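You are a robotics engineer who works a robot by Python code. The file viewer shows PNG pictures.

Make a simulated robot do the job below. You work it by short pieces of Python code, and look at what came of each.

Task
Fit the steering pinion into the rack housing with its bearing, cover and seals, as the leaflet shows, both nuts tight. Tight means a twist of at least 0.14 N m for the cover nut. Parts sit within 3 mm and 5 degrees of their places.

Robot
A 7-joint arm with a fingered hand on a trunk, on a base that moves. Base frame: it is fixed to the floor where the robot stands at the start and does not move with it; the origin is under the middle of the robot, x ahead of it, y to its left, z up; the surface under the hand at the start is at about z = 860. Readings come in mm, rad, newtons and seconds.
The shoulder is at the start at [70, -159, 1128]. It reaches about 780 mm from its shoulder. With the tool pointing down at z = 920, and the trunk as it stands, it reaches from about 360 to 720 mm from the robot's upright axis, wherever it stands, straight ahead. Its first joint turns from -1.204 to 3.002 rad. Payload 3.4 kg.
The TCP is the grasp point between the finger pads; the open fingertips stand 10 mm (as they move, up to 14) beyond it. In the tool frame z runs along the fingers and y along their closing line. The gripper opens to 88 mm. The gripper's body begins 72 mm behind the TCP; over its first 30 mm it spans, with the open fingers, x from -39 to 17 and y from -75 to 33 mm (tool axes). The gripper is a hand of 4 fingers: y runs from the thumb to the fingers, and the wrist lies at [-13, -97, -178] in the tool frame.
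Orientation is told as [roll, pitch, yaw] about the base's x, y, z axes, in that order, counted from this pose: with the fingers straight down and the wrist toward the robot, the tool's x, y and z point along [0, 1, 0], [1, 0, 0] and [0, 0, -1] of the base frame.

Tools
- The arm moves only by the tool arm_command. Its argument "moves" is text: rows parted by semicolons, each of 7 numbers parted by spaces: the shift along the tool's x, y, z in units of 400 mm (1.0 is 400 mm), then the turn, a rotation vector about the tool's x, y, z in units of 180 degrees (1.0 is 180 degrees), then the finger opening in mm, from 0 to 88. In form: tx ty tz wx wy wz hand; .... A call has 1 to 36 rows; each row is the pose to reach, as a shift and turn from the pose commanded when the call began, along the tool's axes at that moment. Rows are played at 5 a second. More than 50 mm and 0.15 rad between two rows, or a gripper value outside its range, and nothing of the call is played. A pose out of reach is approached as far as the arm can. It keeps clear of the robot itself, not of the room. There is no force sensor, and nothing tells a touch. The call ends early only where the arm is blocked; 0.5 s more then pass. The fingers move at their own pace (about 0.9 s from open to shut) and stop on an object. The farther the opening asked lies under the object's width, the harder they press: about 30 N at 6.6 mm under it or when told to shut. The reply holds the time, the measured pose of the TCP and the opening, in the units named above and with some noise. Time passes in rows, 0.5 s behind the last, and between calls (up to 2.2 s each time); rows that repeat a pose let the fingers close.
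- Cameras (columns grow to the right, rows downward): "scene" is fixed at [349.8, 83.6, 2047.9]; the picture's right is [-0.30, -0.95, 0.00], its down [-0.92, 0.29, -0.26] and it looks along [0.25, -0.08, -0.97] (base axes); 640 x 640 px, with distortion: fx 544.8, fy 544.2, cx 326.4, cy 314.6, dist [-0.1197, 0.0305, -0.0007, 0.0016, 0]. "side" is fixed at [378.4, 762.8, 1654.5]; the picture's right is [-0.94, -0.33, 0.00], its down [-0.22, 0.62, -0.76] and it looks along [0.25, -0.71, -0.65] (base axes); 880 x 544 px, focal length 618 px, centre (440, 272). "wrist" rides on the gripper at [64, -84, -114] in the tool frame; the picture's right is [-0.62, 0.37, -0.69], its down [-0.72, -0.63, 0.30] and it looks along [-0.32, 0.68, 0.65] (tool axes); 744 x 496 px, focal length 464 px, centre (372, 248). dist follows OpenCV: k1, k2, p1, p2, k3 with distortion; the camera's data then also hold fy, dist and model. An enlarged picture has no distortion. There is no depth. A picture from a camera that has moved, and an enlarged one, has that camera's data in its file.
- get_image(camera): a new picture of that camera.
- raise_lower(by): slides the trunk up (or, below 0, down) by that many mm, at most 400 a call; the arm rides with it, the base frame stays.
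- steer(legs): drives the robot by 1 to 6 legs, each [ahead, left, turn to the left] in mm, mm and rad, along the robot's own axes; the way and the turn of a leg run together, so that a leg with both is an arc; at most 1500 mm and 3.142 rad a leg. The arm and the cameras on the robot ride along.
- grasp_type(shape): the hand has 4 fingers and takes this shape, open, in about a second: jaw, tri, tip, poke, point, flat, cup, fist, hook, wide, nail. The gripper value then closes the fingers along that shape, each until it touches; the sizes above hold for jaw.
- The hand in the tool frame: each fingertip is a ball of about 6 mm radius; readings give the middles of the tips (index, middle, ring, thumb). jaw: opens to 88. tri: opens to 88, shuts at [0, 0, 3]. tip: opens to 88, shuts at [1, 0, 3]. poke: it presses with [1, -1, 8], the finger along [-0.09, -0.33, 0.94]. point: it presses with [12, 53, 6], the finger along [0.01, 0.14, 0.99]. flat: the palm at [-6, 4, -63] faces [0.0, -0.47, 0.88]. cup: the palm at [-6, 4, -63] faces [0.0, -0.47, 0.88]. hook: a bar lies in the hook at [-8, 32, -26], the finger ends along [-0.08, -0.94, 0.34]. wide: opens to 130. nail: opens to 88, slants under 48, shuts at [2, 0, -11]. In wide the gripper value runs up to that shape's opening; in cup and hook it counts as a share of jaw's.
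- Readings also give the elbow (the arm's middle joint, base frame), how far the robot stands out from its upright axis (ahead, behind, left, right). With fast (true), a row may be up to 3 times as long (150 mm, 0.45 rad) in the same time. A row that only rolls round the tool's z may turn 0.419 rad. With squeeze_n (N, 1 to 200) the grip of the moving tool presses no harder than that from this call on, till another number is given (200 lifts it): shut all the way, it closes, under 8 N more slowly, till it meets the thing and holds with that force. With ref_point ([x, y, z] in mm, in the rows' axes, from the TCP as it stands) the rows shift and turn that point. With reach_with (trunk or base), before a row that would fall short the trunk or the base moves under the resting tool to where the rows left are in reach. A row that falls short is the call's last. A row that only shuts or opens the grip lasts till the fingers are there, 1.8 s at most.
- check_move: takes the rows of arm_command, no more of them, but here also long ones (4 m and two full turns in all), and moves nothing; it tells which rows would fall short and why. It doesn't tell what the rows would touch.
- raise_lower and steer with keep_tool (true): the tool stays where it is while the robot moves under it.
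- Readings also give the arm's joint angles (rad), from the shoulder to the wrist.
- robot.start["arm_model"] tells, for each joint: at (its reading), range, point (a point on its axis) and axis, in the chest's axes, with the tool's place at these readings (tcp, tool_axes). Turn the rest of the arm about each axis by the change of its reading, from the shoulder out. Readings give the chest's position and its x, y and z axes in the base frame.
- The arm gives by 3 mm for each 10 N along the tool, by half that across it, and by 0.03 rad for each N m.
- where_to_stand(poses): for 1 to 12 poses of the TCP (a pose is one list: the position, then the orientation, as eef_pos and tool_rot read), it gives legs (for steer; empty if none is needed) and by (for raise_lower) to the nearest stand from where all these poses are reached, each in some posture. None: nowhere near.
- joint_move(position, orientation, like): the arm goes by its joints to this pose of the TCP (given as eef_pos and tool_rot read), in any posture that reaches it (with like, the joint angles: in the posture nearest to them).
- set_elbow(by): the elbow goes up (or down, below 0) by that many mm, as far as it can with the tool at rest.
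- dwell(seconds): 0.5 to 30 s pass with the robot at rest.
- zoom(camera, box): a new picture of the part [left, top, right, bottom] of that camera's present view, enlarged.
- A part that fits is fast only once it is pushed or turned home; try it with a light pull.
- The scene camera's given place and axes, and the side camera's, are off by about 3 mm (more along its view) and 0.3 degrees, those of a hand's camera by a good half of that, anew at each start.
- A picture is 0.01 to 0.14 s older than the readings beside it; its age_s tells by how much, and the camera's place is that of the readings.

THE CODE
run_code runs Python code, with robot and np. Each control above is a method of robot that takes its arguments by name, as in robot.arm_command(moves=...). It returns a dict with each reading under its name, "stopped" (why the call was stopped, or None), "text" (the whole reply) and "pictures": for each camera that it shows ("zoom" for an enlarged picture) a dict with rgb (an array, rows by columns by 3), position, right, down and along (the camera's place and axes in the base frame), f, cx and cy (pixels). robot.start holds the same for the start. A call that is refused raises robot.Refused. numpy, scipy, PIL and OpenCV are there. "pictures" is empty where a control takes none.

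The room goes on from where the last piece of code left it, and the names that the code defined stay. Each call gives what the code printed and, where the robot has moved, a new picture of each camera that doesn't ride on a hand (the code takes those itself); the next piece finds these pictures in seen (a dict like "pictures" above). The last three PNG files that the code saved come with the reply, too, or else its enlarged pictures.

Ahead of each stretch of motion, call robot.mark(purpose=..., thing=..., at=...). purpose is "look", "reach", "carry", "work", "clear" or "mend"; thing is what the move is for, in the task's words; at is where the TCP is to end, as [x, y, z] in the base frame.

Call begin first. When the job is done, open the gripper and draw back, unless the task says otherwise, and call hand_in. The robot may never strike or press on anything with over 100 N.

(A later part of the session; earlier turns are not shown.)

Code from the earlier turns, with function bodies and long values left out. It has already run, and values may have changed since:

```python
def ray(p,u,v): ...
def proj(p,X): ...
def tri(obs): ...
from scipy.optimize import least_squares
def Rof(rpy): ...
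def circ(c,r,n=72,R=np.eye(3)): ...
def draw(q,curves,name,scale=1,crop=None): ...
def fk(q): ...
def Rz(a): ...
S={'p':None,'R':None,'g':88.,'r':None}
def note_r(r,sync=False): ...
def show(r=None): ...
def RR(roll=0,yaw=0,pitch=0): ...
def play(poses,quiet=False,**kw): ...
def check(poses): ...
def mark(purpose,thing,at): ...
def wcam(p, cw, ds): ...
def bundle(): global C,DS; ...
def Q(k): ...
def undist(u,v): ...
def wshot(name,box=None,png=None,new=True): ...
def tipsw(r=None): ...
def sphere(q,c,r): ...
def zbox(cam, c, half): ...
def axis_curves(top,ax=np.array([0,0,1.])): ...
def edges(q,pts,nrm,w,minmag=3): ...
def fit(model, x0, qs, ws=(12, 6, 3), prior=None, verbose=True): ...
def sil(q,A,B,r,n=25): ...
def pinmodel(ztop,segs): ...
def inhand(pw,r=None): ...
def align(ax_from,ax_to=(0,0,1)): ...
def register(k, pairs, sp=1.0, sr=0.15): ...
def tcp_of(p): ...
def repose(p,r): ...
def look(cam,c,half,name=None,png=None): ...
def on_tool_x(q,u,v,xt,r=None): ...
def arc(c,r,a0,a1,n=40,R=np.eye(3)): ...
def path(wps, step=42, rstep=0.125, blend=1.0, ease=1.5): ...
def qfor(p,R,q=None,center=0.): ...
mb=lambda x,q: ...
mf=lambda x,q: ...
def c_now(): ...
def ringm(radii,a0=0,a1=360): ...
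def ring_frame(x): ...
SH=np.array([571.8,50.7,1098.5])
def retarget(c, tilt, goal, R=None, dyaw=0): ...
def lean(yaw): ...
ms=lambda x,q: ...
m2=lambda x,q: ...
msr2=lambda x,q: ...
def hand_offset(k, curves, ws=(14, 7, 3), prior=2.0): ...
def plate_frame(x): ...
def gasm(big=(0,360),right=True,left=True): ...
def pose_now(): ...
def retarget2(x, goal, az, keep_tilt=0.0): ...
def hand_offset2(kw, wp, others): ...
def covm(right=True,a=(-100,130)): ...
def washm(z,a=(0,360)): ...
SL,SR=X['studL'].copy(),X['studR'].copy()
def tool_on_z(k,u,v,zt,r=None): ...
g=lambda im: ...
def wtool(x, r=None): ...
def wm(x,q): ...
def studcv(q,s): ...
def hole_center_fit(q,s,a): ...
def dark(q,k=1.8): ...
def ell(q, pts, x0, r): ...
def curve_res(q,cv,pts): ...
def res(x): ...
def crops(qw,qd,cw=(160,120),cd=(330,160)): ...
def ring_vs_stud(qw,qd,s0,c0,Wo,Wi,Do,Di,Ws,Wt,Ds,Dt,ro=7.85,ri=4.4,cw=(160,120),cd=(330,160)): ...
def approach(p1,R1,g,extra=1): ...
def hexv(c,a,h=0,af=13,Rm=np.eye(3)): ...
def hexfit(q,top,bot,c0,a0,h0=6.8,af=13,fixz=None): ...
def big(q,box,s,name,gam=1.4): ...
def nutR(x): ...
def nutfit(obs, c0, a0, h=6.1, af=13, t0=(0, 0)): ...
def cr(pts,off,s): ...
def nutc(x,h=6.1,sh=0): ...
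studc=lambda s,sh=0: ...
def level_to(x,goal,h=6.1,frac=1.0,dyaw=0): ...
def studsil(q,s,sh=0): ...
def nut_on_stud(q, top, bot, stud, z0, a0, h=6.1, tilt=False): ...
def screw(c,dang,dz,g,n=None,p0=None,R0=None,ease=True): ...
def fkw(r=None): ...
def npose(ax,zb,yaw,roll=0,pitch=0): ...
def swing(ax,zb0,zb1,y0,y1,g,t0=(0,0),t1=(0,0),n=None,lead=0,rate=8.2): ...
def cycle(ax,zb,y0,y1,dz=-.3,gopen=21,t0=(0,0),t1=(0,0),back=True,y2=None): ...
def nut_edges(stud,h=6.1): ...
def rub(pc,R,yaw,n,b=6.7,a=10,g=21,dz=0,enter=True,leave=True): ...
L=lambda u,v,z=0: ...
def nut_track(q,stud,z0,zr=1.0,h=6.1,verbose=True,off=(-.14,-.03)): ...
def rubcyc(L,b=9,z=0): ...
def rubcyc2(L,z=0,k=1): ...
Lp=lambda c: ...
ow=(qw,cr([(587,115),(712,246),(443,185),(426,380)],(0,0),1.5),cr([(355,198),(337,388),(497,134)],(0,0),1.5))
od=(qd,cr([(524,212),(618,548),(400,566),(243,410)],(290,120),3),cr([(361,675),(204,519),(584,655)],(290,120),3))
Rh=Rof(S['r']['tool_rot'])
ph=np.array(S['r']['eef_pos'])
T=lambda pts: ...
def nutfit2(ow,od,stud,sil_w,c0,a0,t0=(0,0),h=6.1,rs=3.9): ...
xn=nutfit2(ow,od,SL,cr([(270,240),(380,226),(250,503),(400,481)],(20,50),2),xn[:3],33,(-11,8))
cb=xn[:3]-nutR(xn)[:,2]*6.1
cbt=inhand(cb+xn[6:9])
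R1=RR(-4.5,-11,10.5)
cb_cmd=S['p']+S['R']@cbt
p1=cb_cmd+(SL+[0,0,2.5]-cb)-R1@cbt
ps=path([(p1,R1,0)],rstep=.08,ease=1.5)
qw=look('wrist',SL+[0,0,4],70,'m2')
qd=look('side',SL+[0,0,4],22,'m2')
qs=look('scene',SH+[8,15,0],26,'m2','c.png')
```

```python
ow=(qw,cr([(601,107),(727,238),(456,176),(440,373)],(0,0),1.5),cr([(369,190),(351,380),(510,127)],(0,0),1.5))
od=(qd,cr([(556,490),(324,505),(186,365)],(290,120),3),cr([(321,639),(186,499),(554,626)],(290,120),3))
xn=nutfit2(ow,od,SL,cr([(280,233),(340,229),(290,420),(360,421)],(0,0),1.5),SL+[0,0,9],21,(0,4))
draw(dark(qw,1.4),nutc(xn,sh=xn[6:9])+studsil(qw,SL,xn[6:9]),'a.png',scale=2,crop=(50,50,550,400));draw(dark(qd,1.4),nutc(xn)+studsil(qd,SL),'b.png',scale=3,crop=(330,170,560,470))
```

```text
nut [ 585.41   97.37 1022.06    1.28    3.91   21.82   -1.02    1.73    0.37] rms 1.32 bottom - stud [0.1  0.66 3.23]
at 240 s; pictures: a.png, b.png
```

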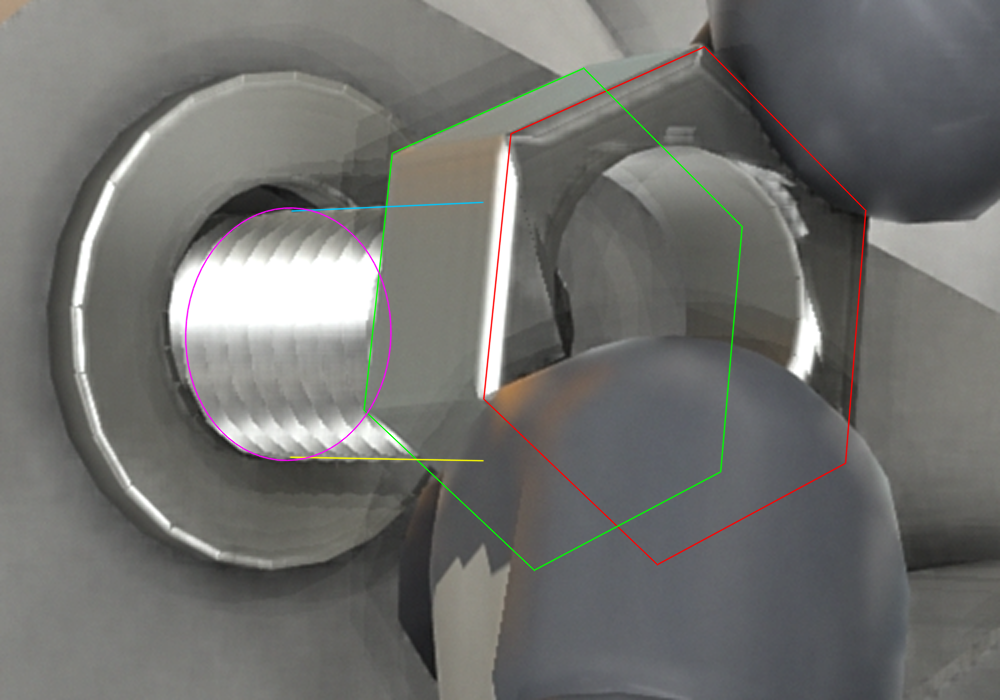

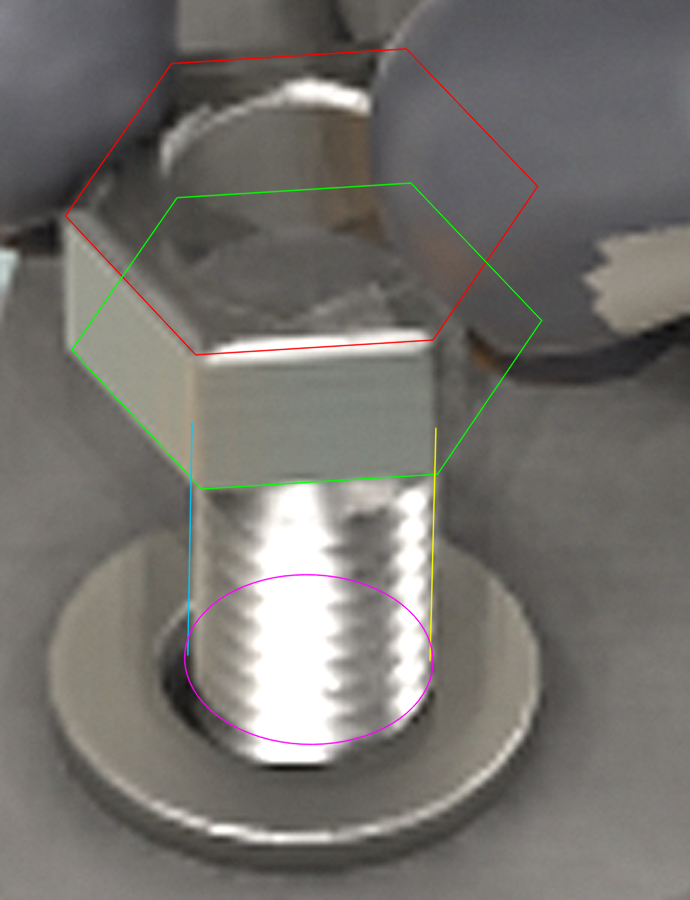

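```python
p0=S['p'].copy();d=np.array([-.2,-.6,0])
play([(p0+d-[0,0,z],S['R'],0) for z in (1.5,3.5,5.5,7.5)])
print(fkw()[0]-S['p'])
qw=look('wrist',SL+[0,0,0],70,'m3');qd=look('side',SL+[0,0,0],22,'m3')
big(qw,(0,0,744,496),1.5,'a.png');big(qd,(290,120,590,420),3,'b.png')
```

```text
t 241.2 pos [ 585.4   92.4 1006.6] rpy deg [ -4.47  10.43 -11.12] w 7.7 stopped None | err [-0.89 -0.77  0.01] [ 0.02 -0.08 -0.12]
   tips [[3.0, 7.5, -11.2], [-6.9, -2.1, -47.5], [-20.9, -4.5, -52.6], [2.4, -13.3, -11.7]] q [2.424, -0.068, 0.918, 1.653, 2.004, 1.096, -1.508]
[-1.   -1.57  0.85]
at 241 s; pictures: scene, side, a.png, b.png
```

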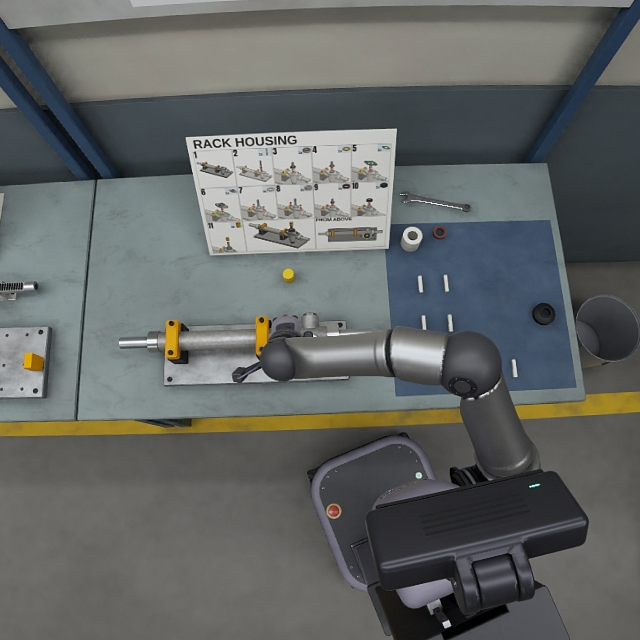

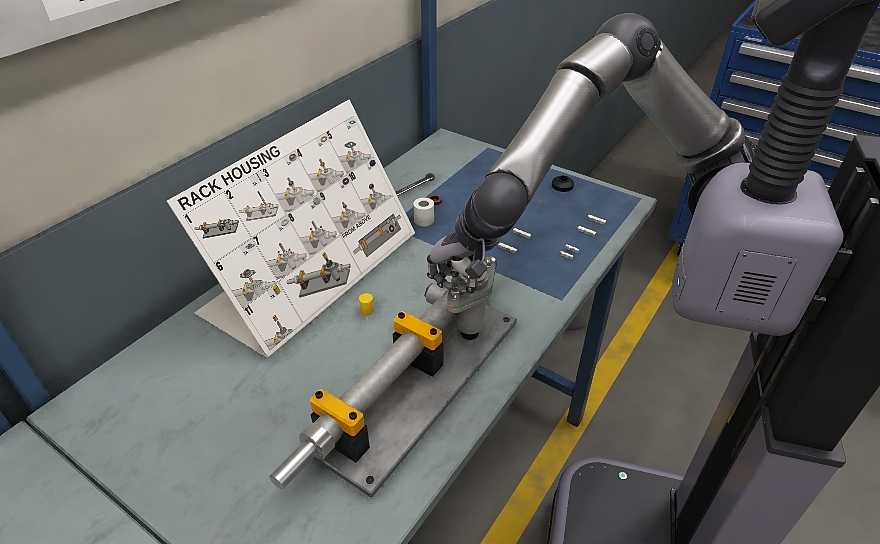

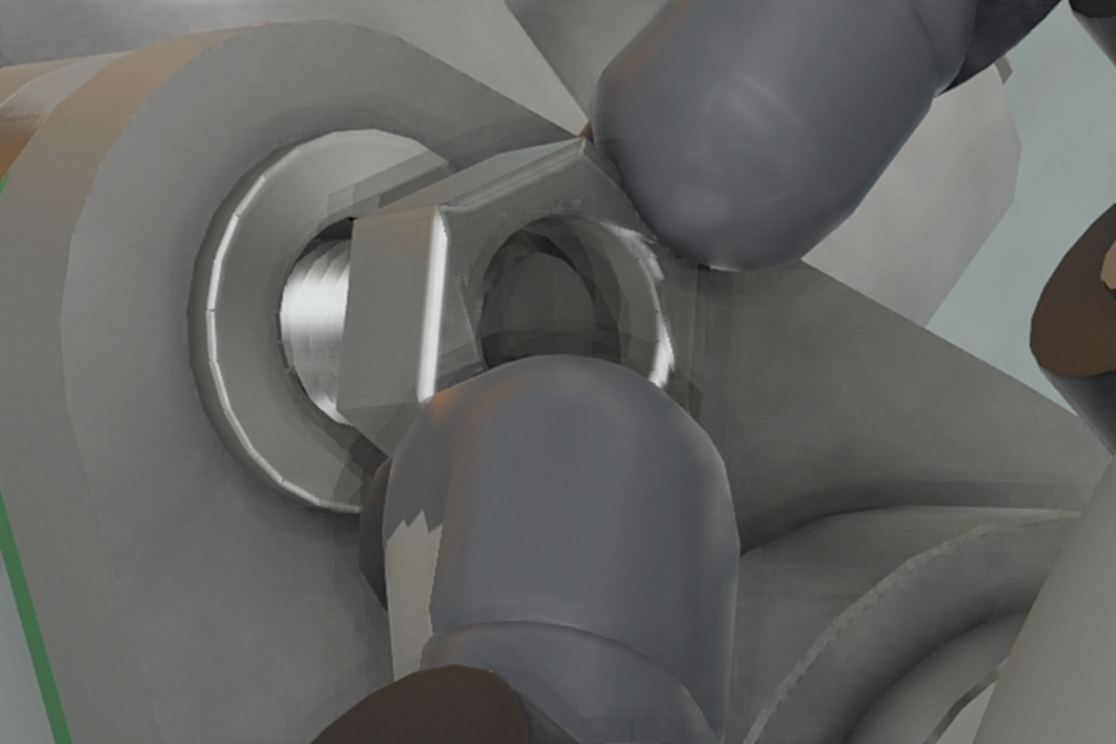

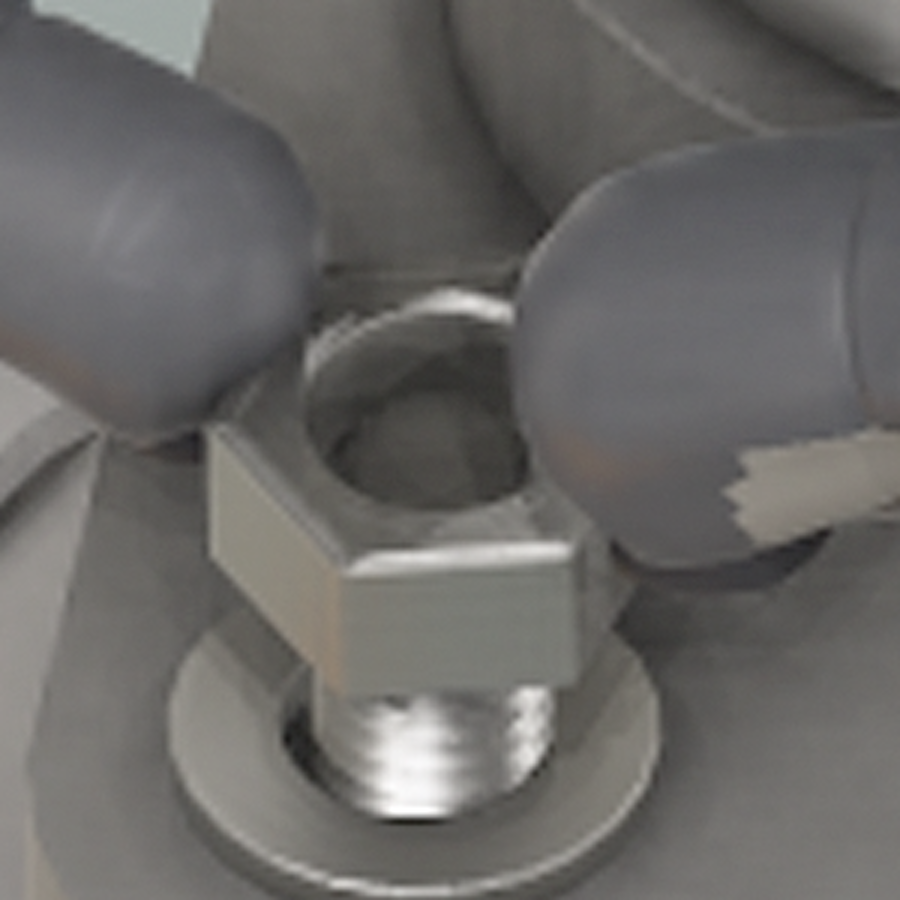

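```python
p0=S['p'].copy();Ra=S['R'].copy()
TA=np.array([.5,0,3.])
R1=RR(-18,-4,0);p1=np.r_[SL[:2]+[.3,.3],1022]-R1@TA
print(p1,R1.T@(SH-p1))
mark('clear','cover nut',p1)
play([(p0,Ra,24)],quiet=True)
ps=path([(p0+[0,1,8],RR(-7,-10,9),24,12),(p1,R1,24,12)],ease=1);check(ps);play(ps)
qw=look('wrist',SL+[0,0,0],70,'m4');qd=look('side',SL+[0,0,0],22,'m4')
nut_track(qd,SL,1012.5,zr=2.5,off=(-.15,0))
big(qw,(0,0,744,496),1.5,'a.png');big(qd,(290,120,590,420),3,'b.png')
```

```text
[ 585.51   97.04 1025.01] [-67.59 -10.44 -55.31]
every row is in reach
fingertips at the last pose, as now bent (base frame): [[603.0, 101.0, 1034.0], [582.0, 103.0, 1065.0], [578.0, 92.0, 1076.0], [566.0, 104.0, 1035.0]]
t 243.9 pos [ 585.6   98.1 1024. ] rpy deg [-17.65  -0.06  -3.9 ] w 24.1 stopped None | err [ 0.09  1.06 -1.01] [ 0.35 -0.08  0.1 ]
   tips [[1.9, 18.0, -10.8], [-7.4, -2.7, -40.4], [-20.9, -5.6, -47.0], [1.6, -19.0, -12.1]] q [2.496, -0.22, 0.932, 1.614, 1.918, 1.218, -1.597]
z 1011.74 ang 21.0 score 2.31
at 244 s; pictures: scene, side, a.png, b.png
```

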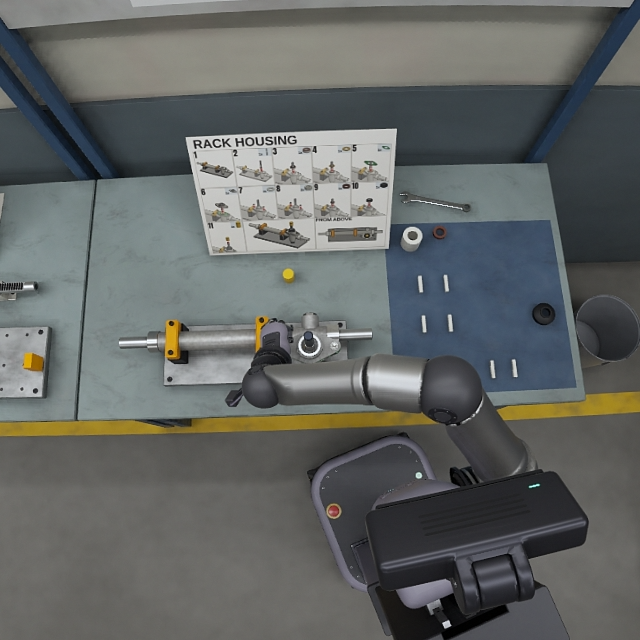

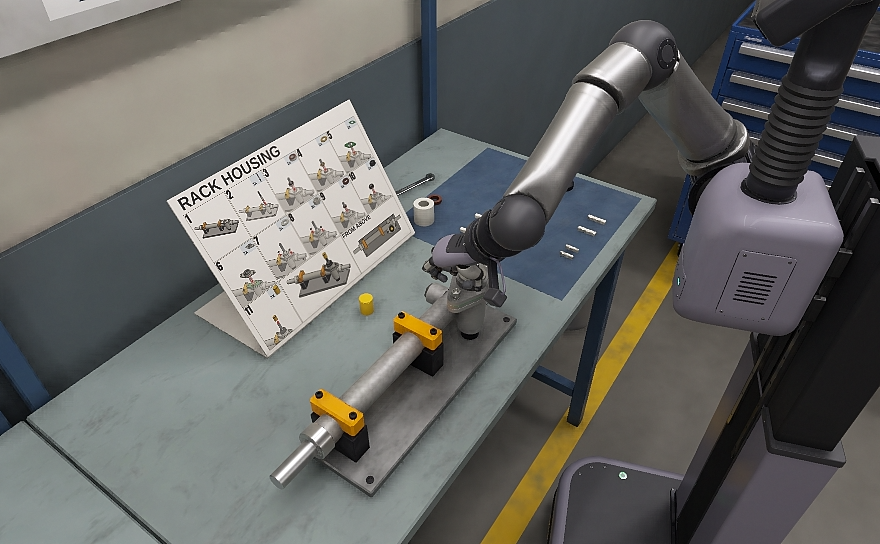

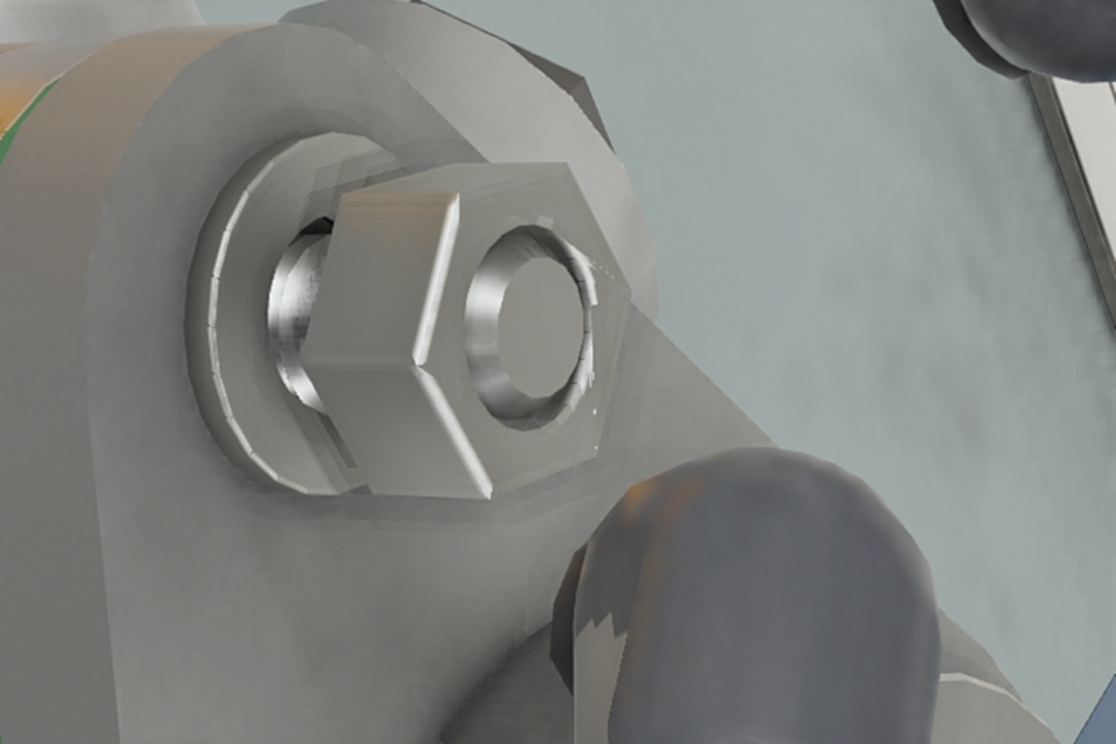

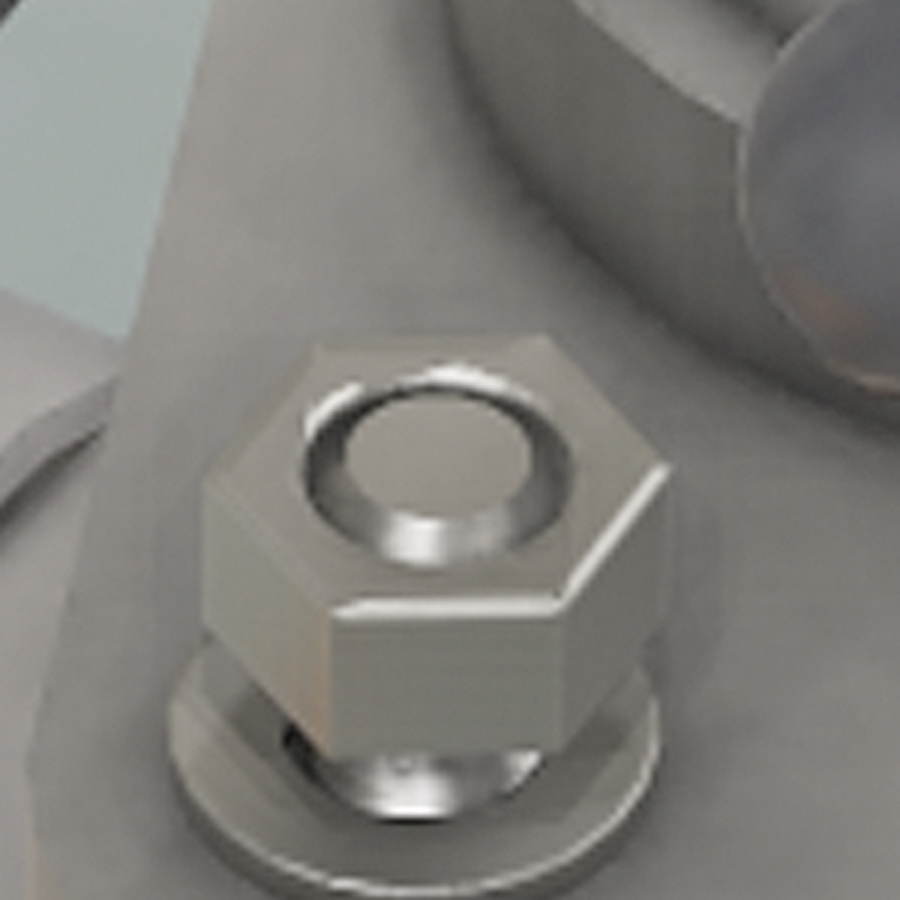

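```python
mark('reach','cover nut',S['p']-[0,0,13])
r=robot.grasp_type(shape='tip');note_r(r);S['g']=88;show(r)
play([(S['p'],S['R'],22)])
qw=look('wrist',SL+[0,0,3],80,'m5');qd=look('side',SL+[0,0,3],35,'m5')
big(qw,(0,0,744,496),1.5,'a.png');big(qd,(140,20,740,520),1.5,'b.png')
```

```text
t 244.8 pos [ 585.5   98.2 1023.8] rpy deg [-17.65   0.    -3.95] w 81.6 stopped None | err [-0.01  1.16 -1.21] [ 0.35 -0.02  0.05]
   tips [[0.4, 47.9, 2.3], [-7.4, -2.7, -40.4], [-20.9, -5.6, -47.0], [0.6, -47.6, 2.5]] q [2.496, -0.22, 0.932, 1.614, 1.918, 1.218, -1.597]
t 246.9 pos [ 585.5   98.2 1023.9] rpy deg [-17.65   0.    -3.95] w 20.4 stopped None | err [-0.01  1.16 -1.11] [ 0.35 -0.02  0.05]
   tips [[-0.2, 14.3, 2.9], [-7.4, -2.7, -40.4], [-20.9, -5.6, -47.0], [-0.2, -17.1, 2.2]] q [2.496, -0.22, 0.932, 1.614, 1.918, 1.218, -1.597]
at 247 s; pictures: scene, side, a.png, b.png
```

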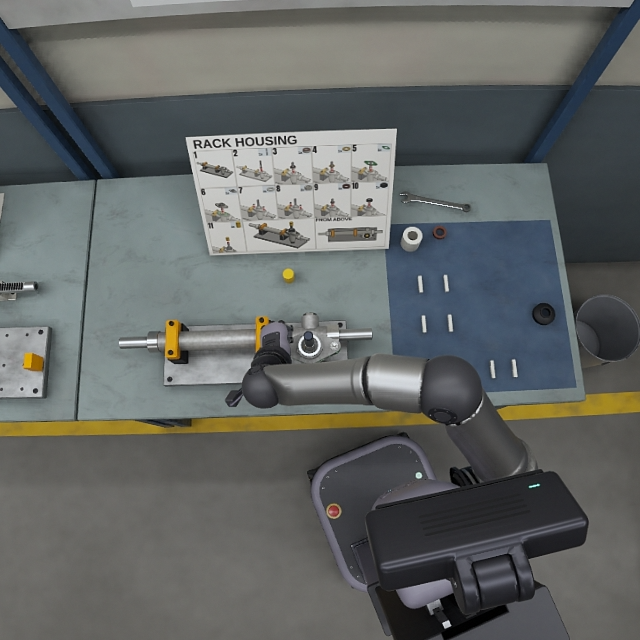

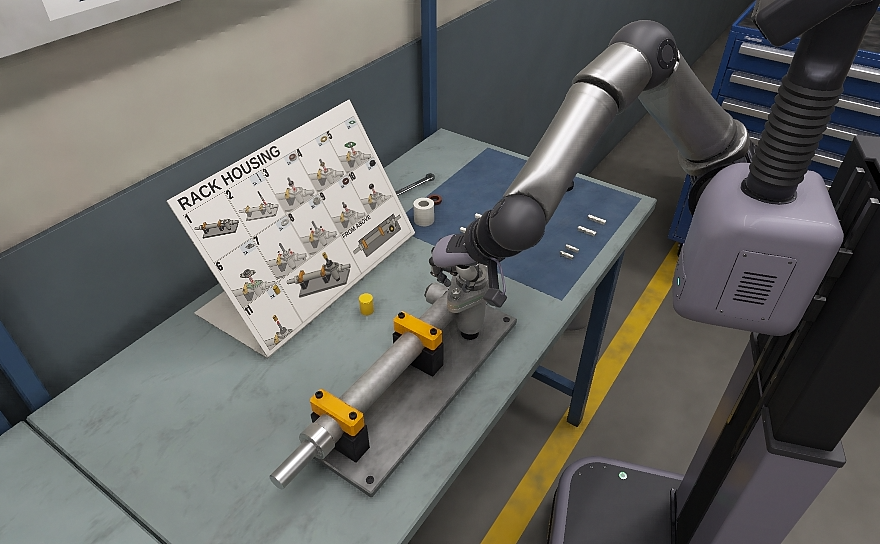

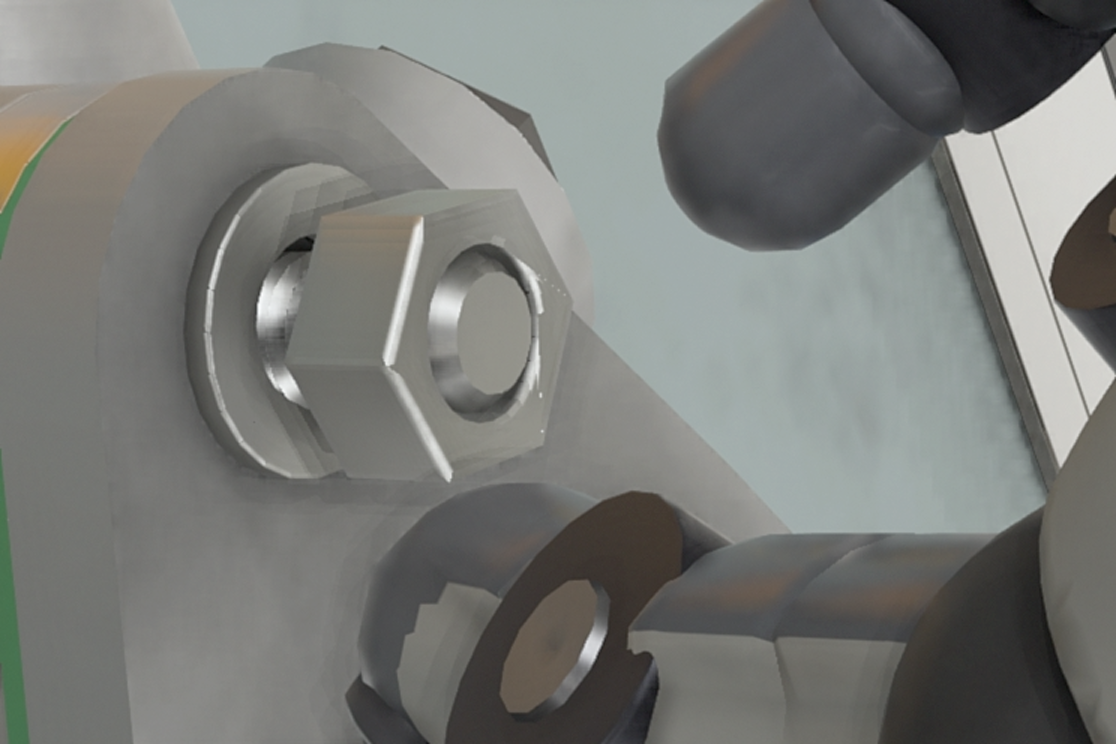

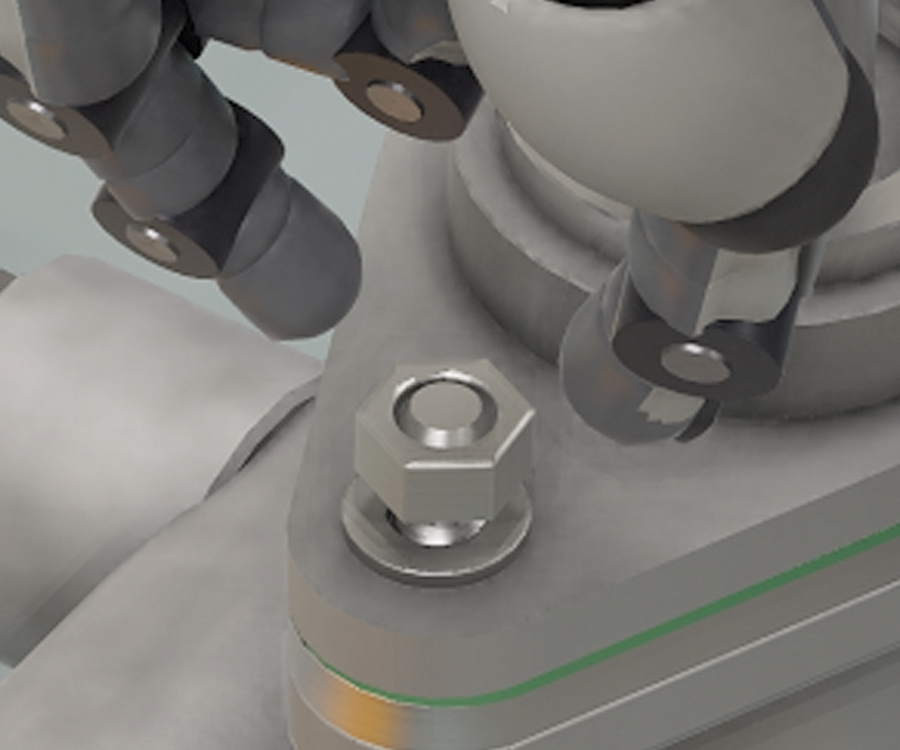

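```python
def shifted(q,sh):
    q2={k:v for k,v in q.items()};q2['position']=q['position']+sh;return q2
def relfit(qw,qd,ref,ref_w,balls):
    # ref: known world point with its pixel in the wrist view; balls: (tip index, side pixel)
    tw=tipsw()
    def res(x):
        return np.concatenate([proj(qw,ref-x)-ref_w]+[(proj(qd,tw[i]+x)-u)/3 for i,u in balls]+[x/3])
    so=least_squares(res,np.zeros(3));return so.x
ow=(qw,cr([(517,189),(572,308),(544,443),(451,481),(388,364),(420,215)],(0,0),1.5),cr([(321,216),(287,362)],(0,0),1.5))
xw=nutfit([ow],np.r_[SL[:2],1011.7],21);uv=proj(qw,xw[:3])
nL=np.r_[SL[:2]+[-.15,0],1011.74]
sb=cr([(299,275),(628,377)],(140,20),1.5)
off=relfit(qw,qd,nL,uv,[(0,sb[0]),(3,sb[1])]);print('off',off,'size-based off',nL-xw[:3])
for k,(a,b) in enumerate(zip(cr([(762,147),(505,625)],(0,0),1.5),sb)):
    c,e=tri([(shifted(qw,off),*a),(qd,*b)]);print(c-nL,e,'tool',inhand(c-off),'by reading',tipsw()[[0,3][k]]+off-nL)
```

```text
nut [ 585.83   97.81 1010.9     1.18    0.81   19.8     0.      0.      0.  ] rms 1.21
off [ 0.13 -2.68 -0.38] size-based off [-0.8  -1.52  0.84]
[13.67 -2.19  9.36] [0.09, 0.09] tool [ 0.24 13.14  2.46] by reading [14.79 -2.82  9.08]
[-15.46  -0.72   8.5 ] [0.28, 0.28] tool [ -0.01 -16.03   3.44] by reading [-16.52  -0.44   9.74]
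at 247 s; pictures: none, as the robot has not moved
```

```python
Rl=S['R'].copy();pl=S['p']+np.array([.8,1.5,-12.0])
eyl=Rz(np.radians(-4))@[1.,0,0];exl=Rz(np.radians(-4))@[0,1.,0]
LL=lambda u,v,z=0:(pl+eyl*u+exl*v+[0,0,z],Rl,22)
mark('work','cover nut',pl)
play([LL(0,4,8),LL(0,9,2)]+rubcyc(LL,8.6)+rubcyc(LL,8.6,-.3),squeeze_n=8)
qw=look('wrist',SL+[0,0,-3],70,'m6');qd=look('side',SL+[0,0,0],22,'m6')
nut_track(qd,SL,1011.2,zr=1,off=(-.15,0))
big(qw,(0,0,744,496),1.5,'a.png');big(qd,(290,120,590,420),3,'b.png')
```

```text
t 252.8 pos [ 586.4  110.2 1012.8] rpy deg [-17.65   0.    -3.95] w 23.6 stopped None | err [-0.71  0.19  0.09] [ 0.35 -0.02  0.05]
   tips [[0.8, 15.2, 3.4], [-7.4, -2.7, -40.4], [-21.7, -5.3, -46.1], [1.3, -16.8, 2.2]] q [2.423, -0.239, 0.962, 1.566, 1.864, 1.262, -1.573]
z 1011.59 ang 31.0 score 3.16
at 253 s; pictures: scene, side, a.png, b.png
```

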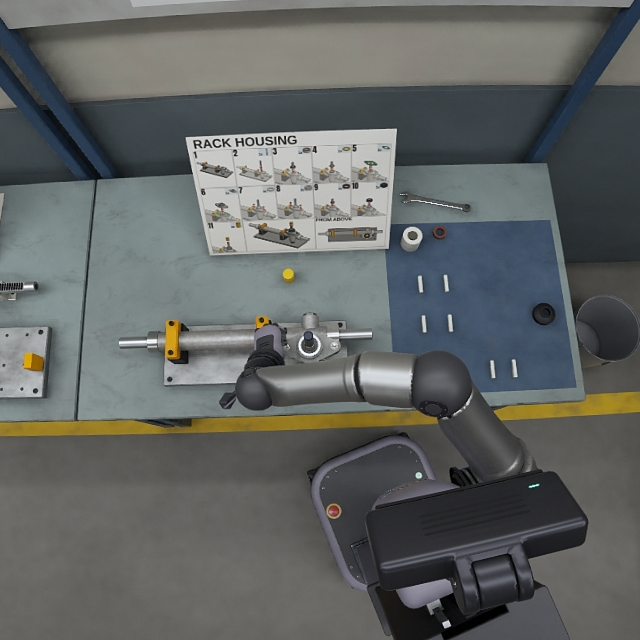

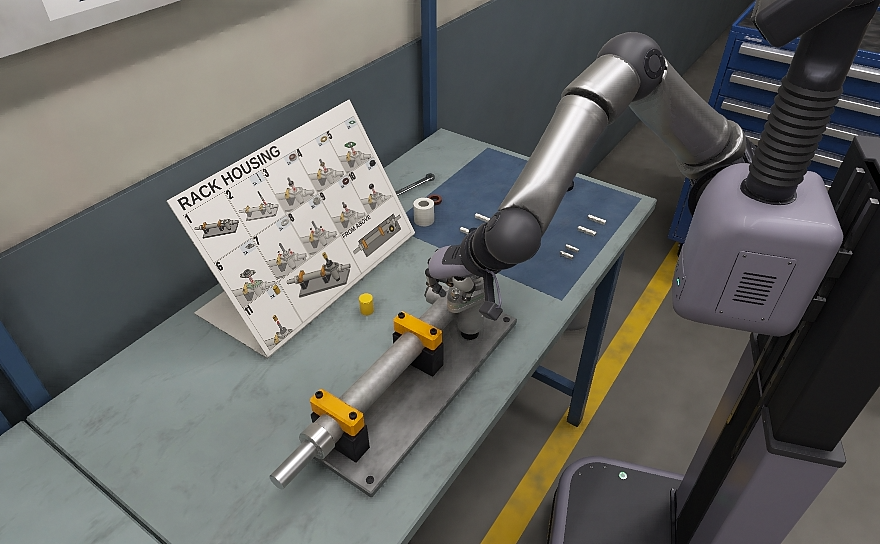

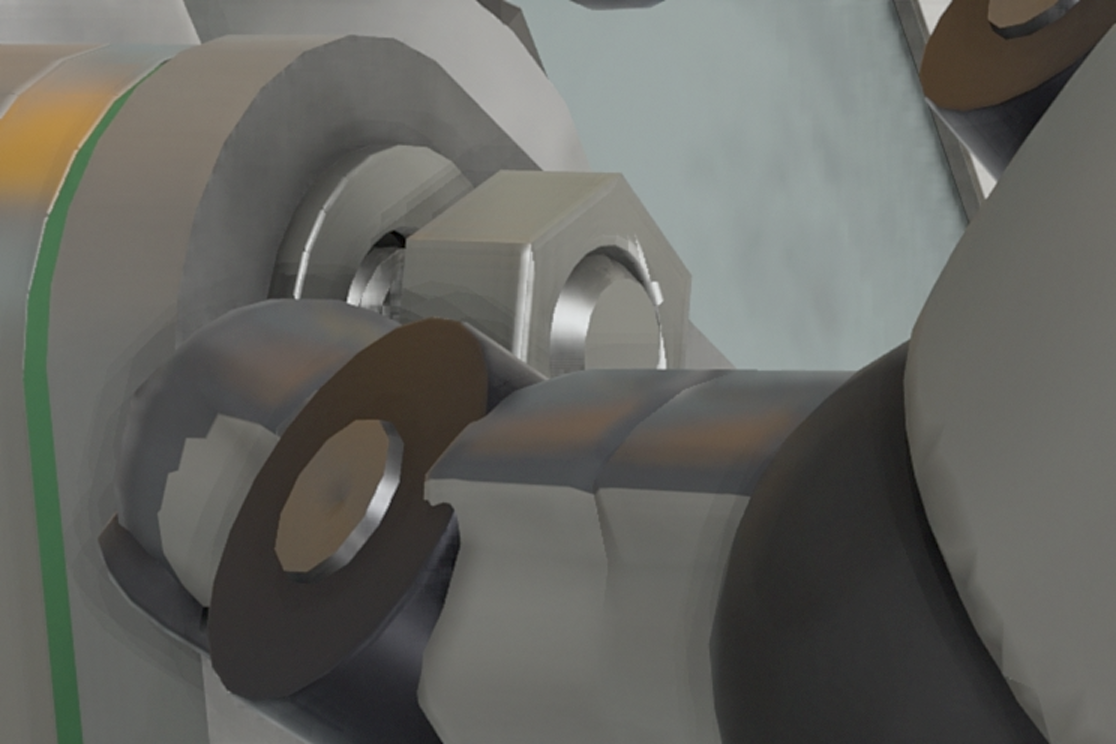

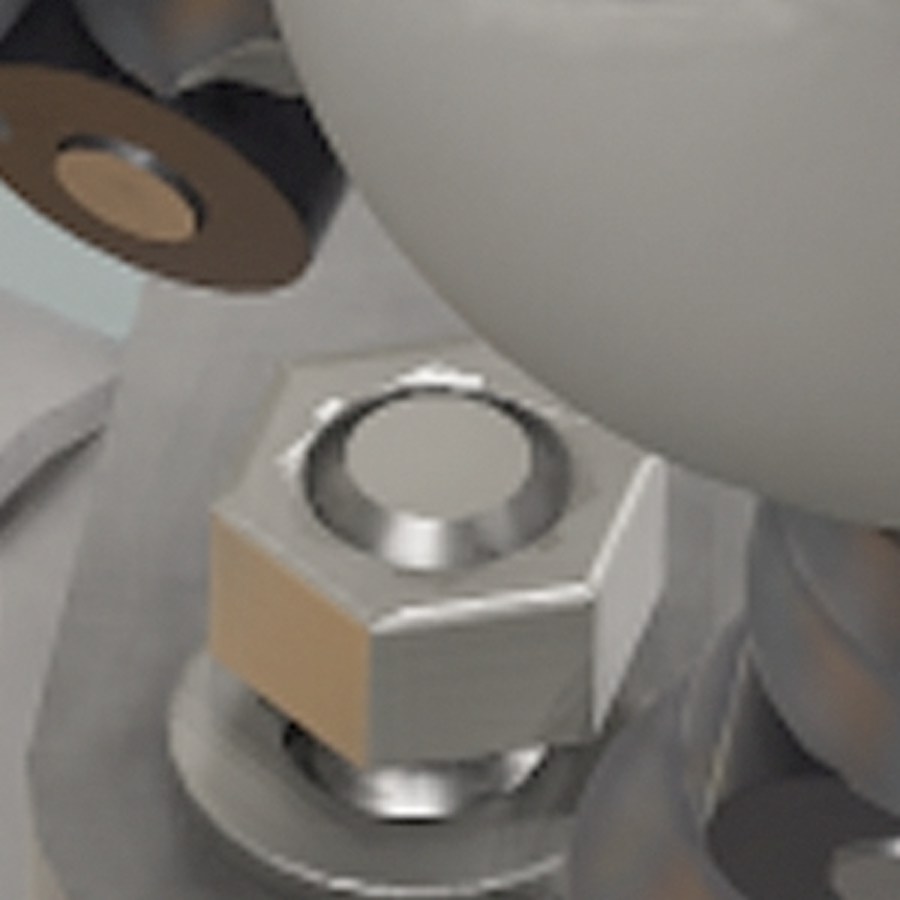

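```python
play(rubcyc(LL,10.6,-.5))
qw=look('wrist',SL+[0,0,-3],70,'m7');qd=look('side',SL+[0,0,0],22,'m7')
nut_track(qd,SL,1011.2,zr=1,off=(-.15,0))
big(qw,(0,0,744,496),1.5,'a.png');big(qd,(290,120,590,420),3,'b.png')
```

```text
t 255.6 pos [ 586.7  110.4 1012.8] rpy deg [-17.82  -0.11  -3.9 ] w 19.9 stopped None | err [-0.41  0.39  0.29] [ 0.17 -0.13  0.1 ]
   tips [[-0.5, 16.9, 4.1], [-7.4, -2.7, -40.4], [-21.7, -5.3, -46.1], [0.8, -16.6, 2.9]] q [2.426, -0.243, 0.956, 1.564, 1.873, 1.257, -1.576]
z 1011.10 ang 21.0 score 2.77
at 256 s; pictures: scene, side, a.png, b.png
```

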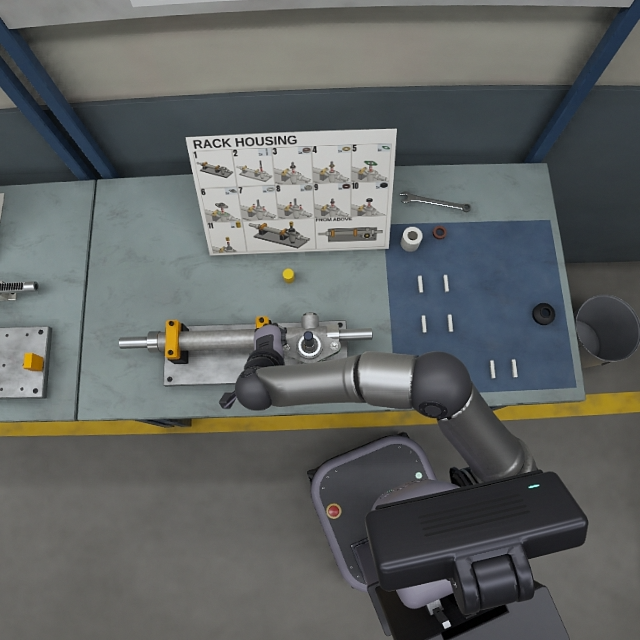

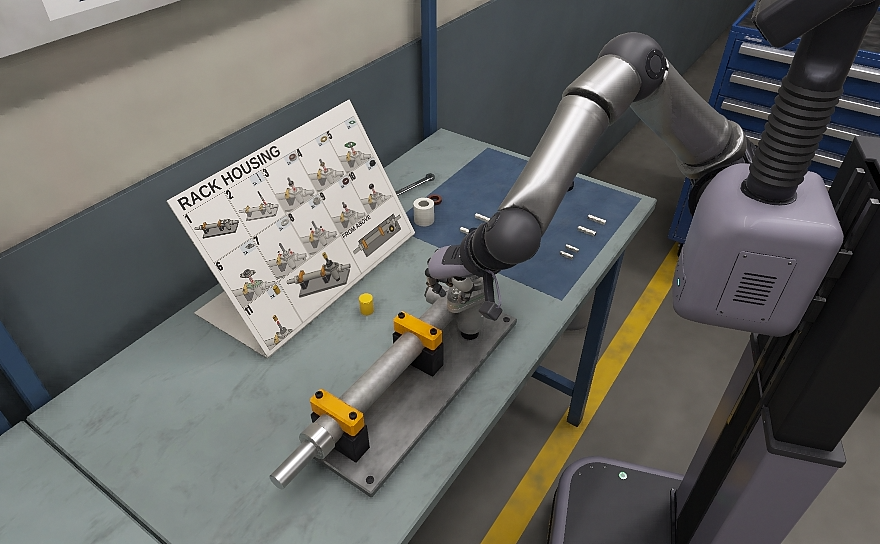

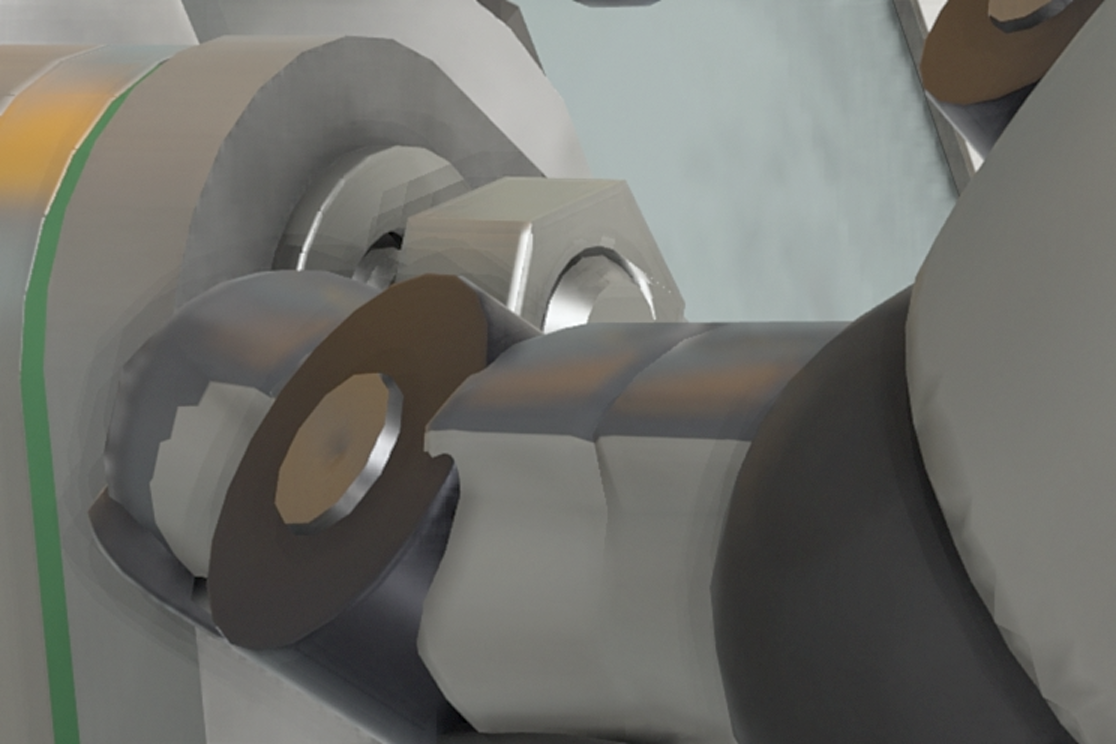

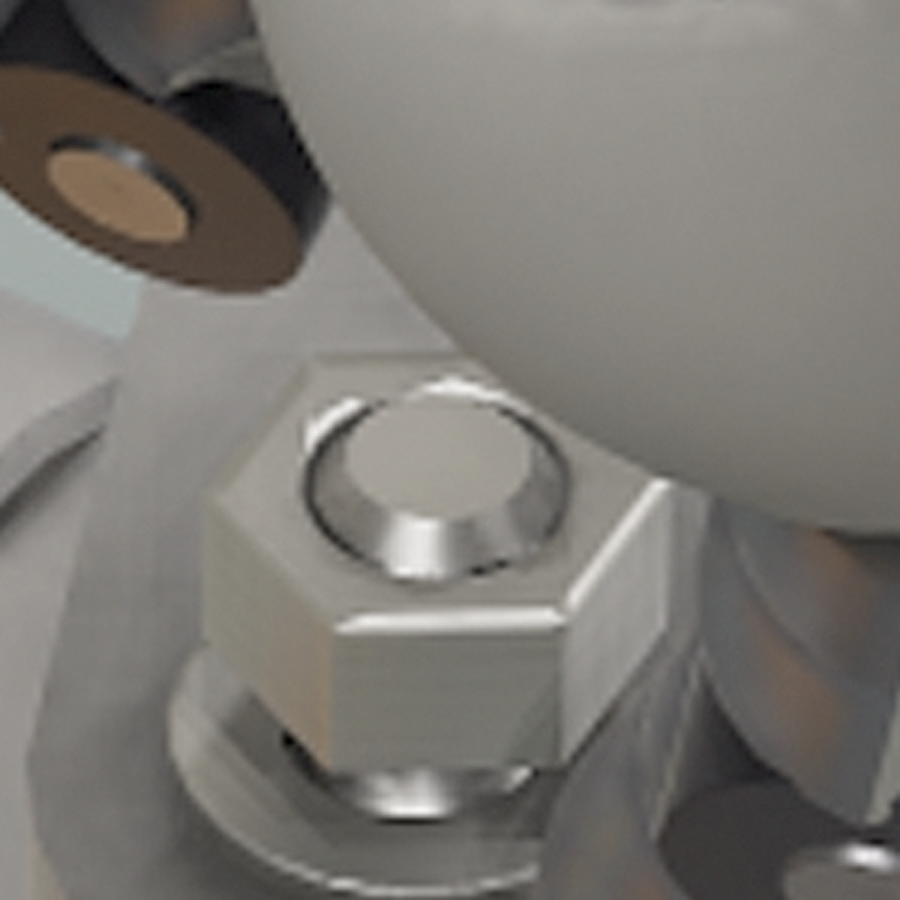

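```python
ps=sum([rubcyc(LL,10.6,-.6-.22*k) for k in range(6)],[])
play(ps[:36],quiet=True)
qd=look('side',SL+[0,0,0],22,'m8');z,a=nut_track(qd,SL,1010.2,zr=1.1,off=(-.15,0))
if z<1010.3:
    play(ps[36:])
    qd=look('side',SL+[0,0,0],22,'m9');z,a=nut_track(qd,SL,1009,zr=1.1,off=(-.15,0))
qw=look('wrist',SL+[0,0,-3],70,'m9')
big(qw,(0,0,744,496),1.5,'a.png');big(qd,(290,140,590,440),3,'b.png')
```

```text
z 1009.93 ang 24.5 score 2.99
t 271.1 pos [ 585.4  110.6 1011. ] rpy deg [-17.7   -0.06  -3.95] w 22.1 stopped None | err [-1.71  0.59 -0.31] [ 0.29 -0.08  0.05]
   tips [[0.3, 17.2, 3.2], [-7.4, -2.7, -40.4], [-21.7, -5.3, -46.1], [-0.2, -16.9, 3.0]] q [2.412, -0.239, 0.963, 1.567, 1.854, 1.264, -1.564]
z 1008.71 ang 25.0 score 3.09
at 271 s; pictures: scene, side, a.png, b.png
```

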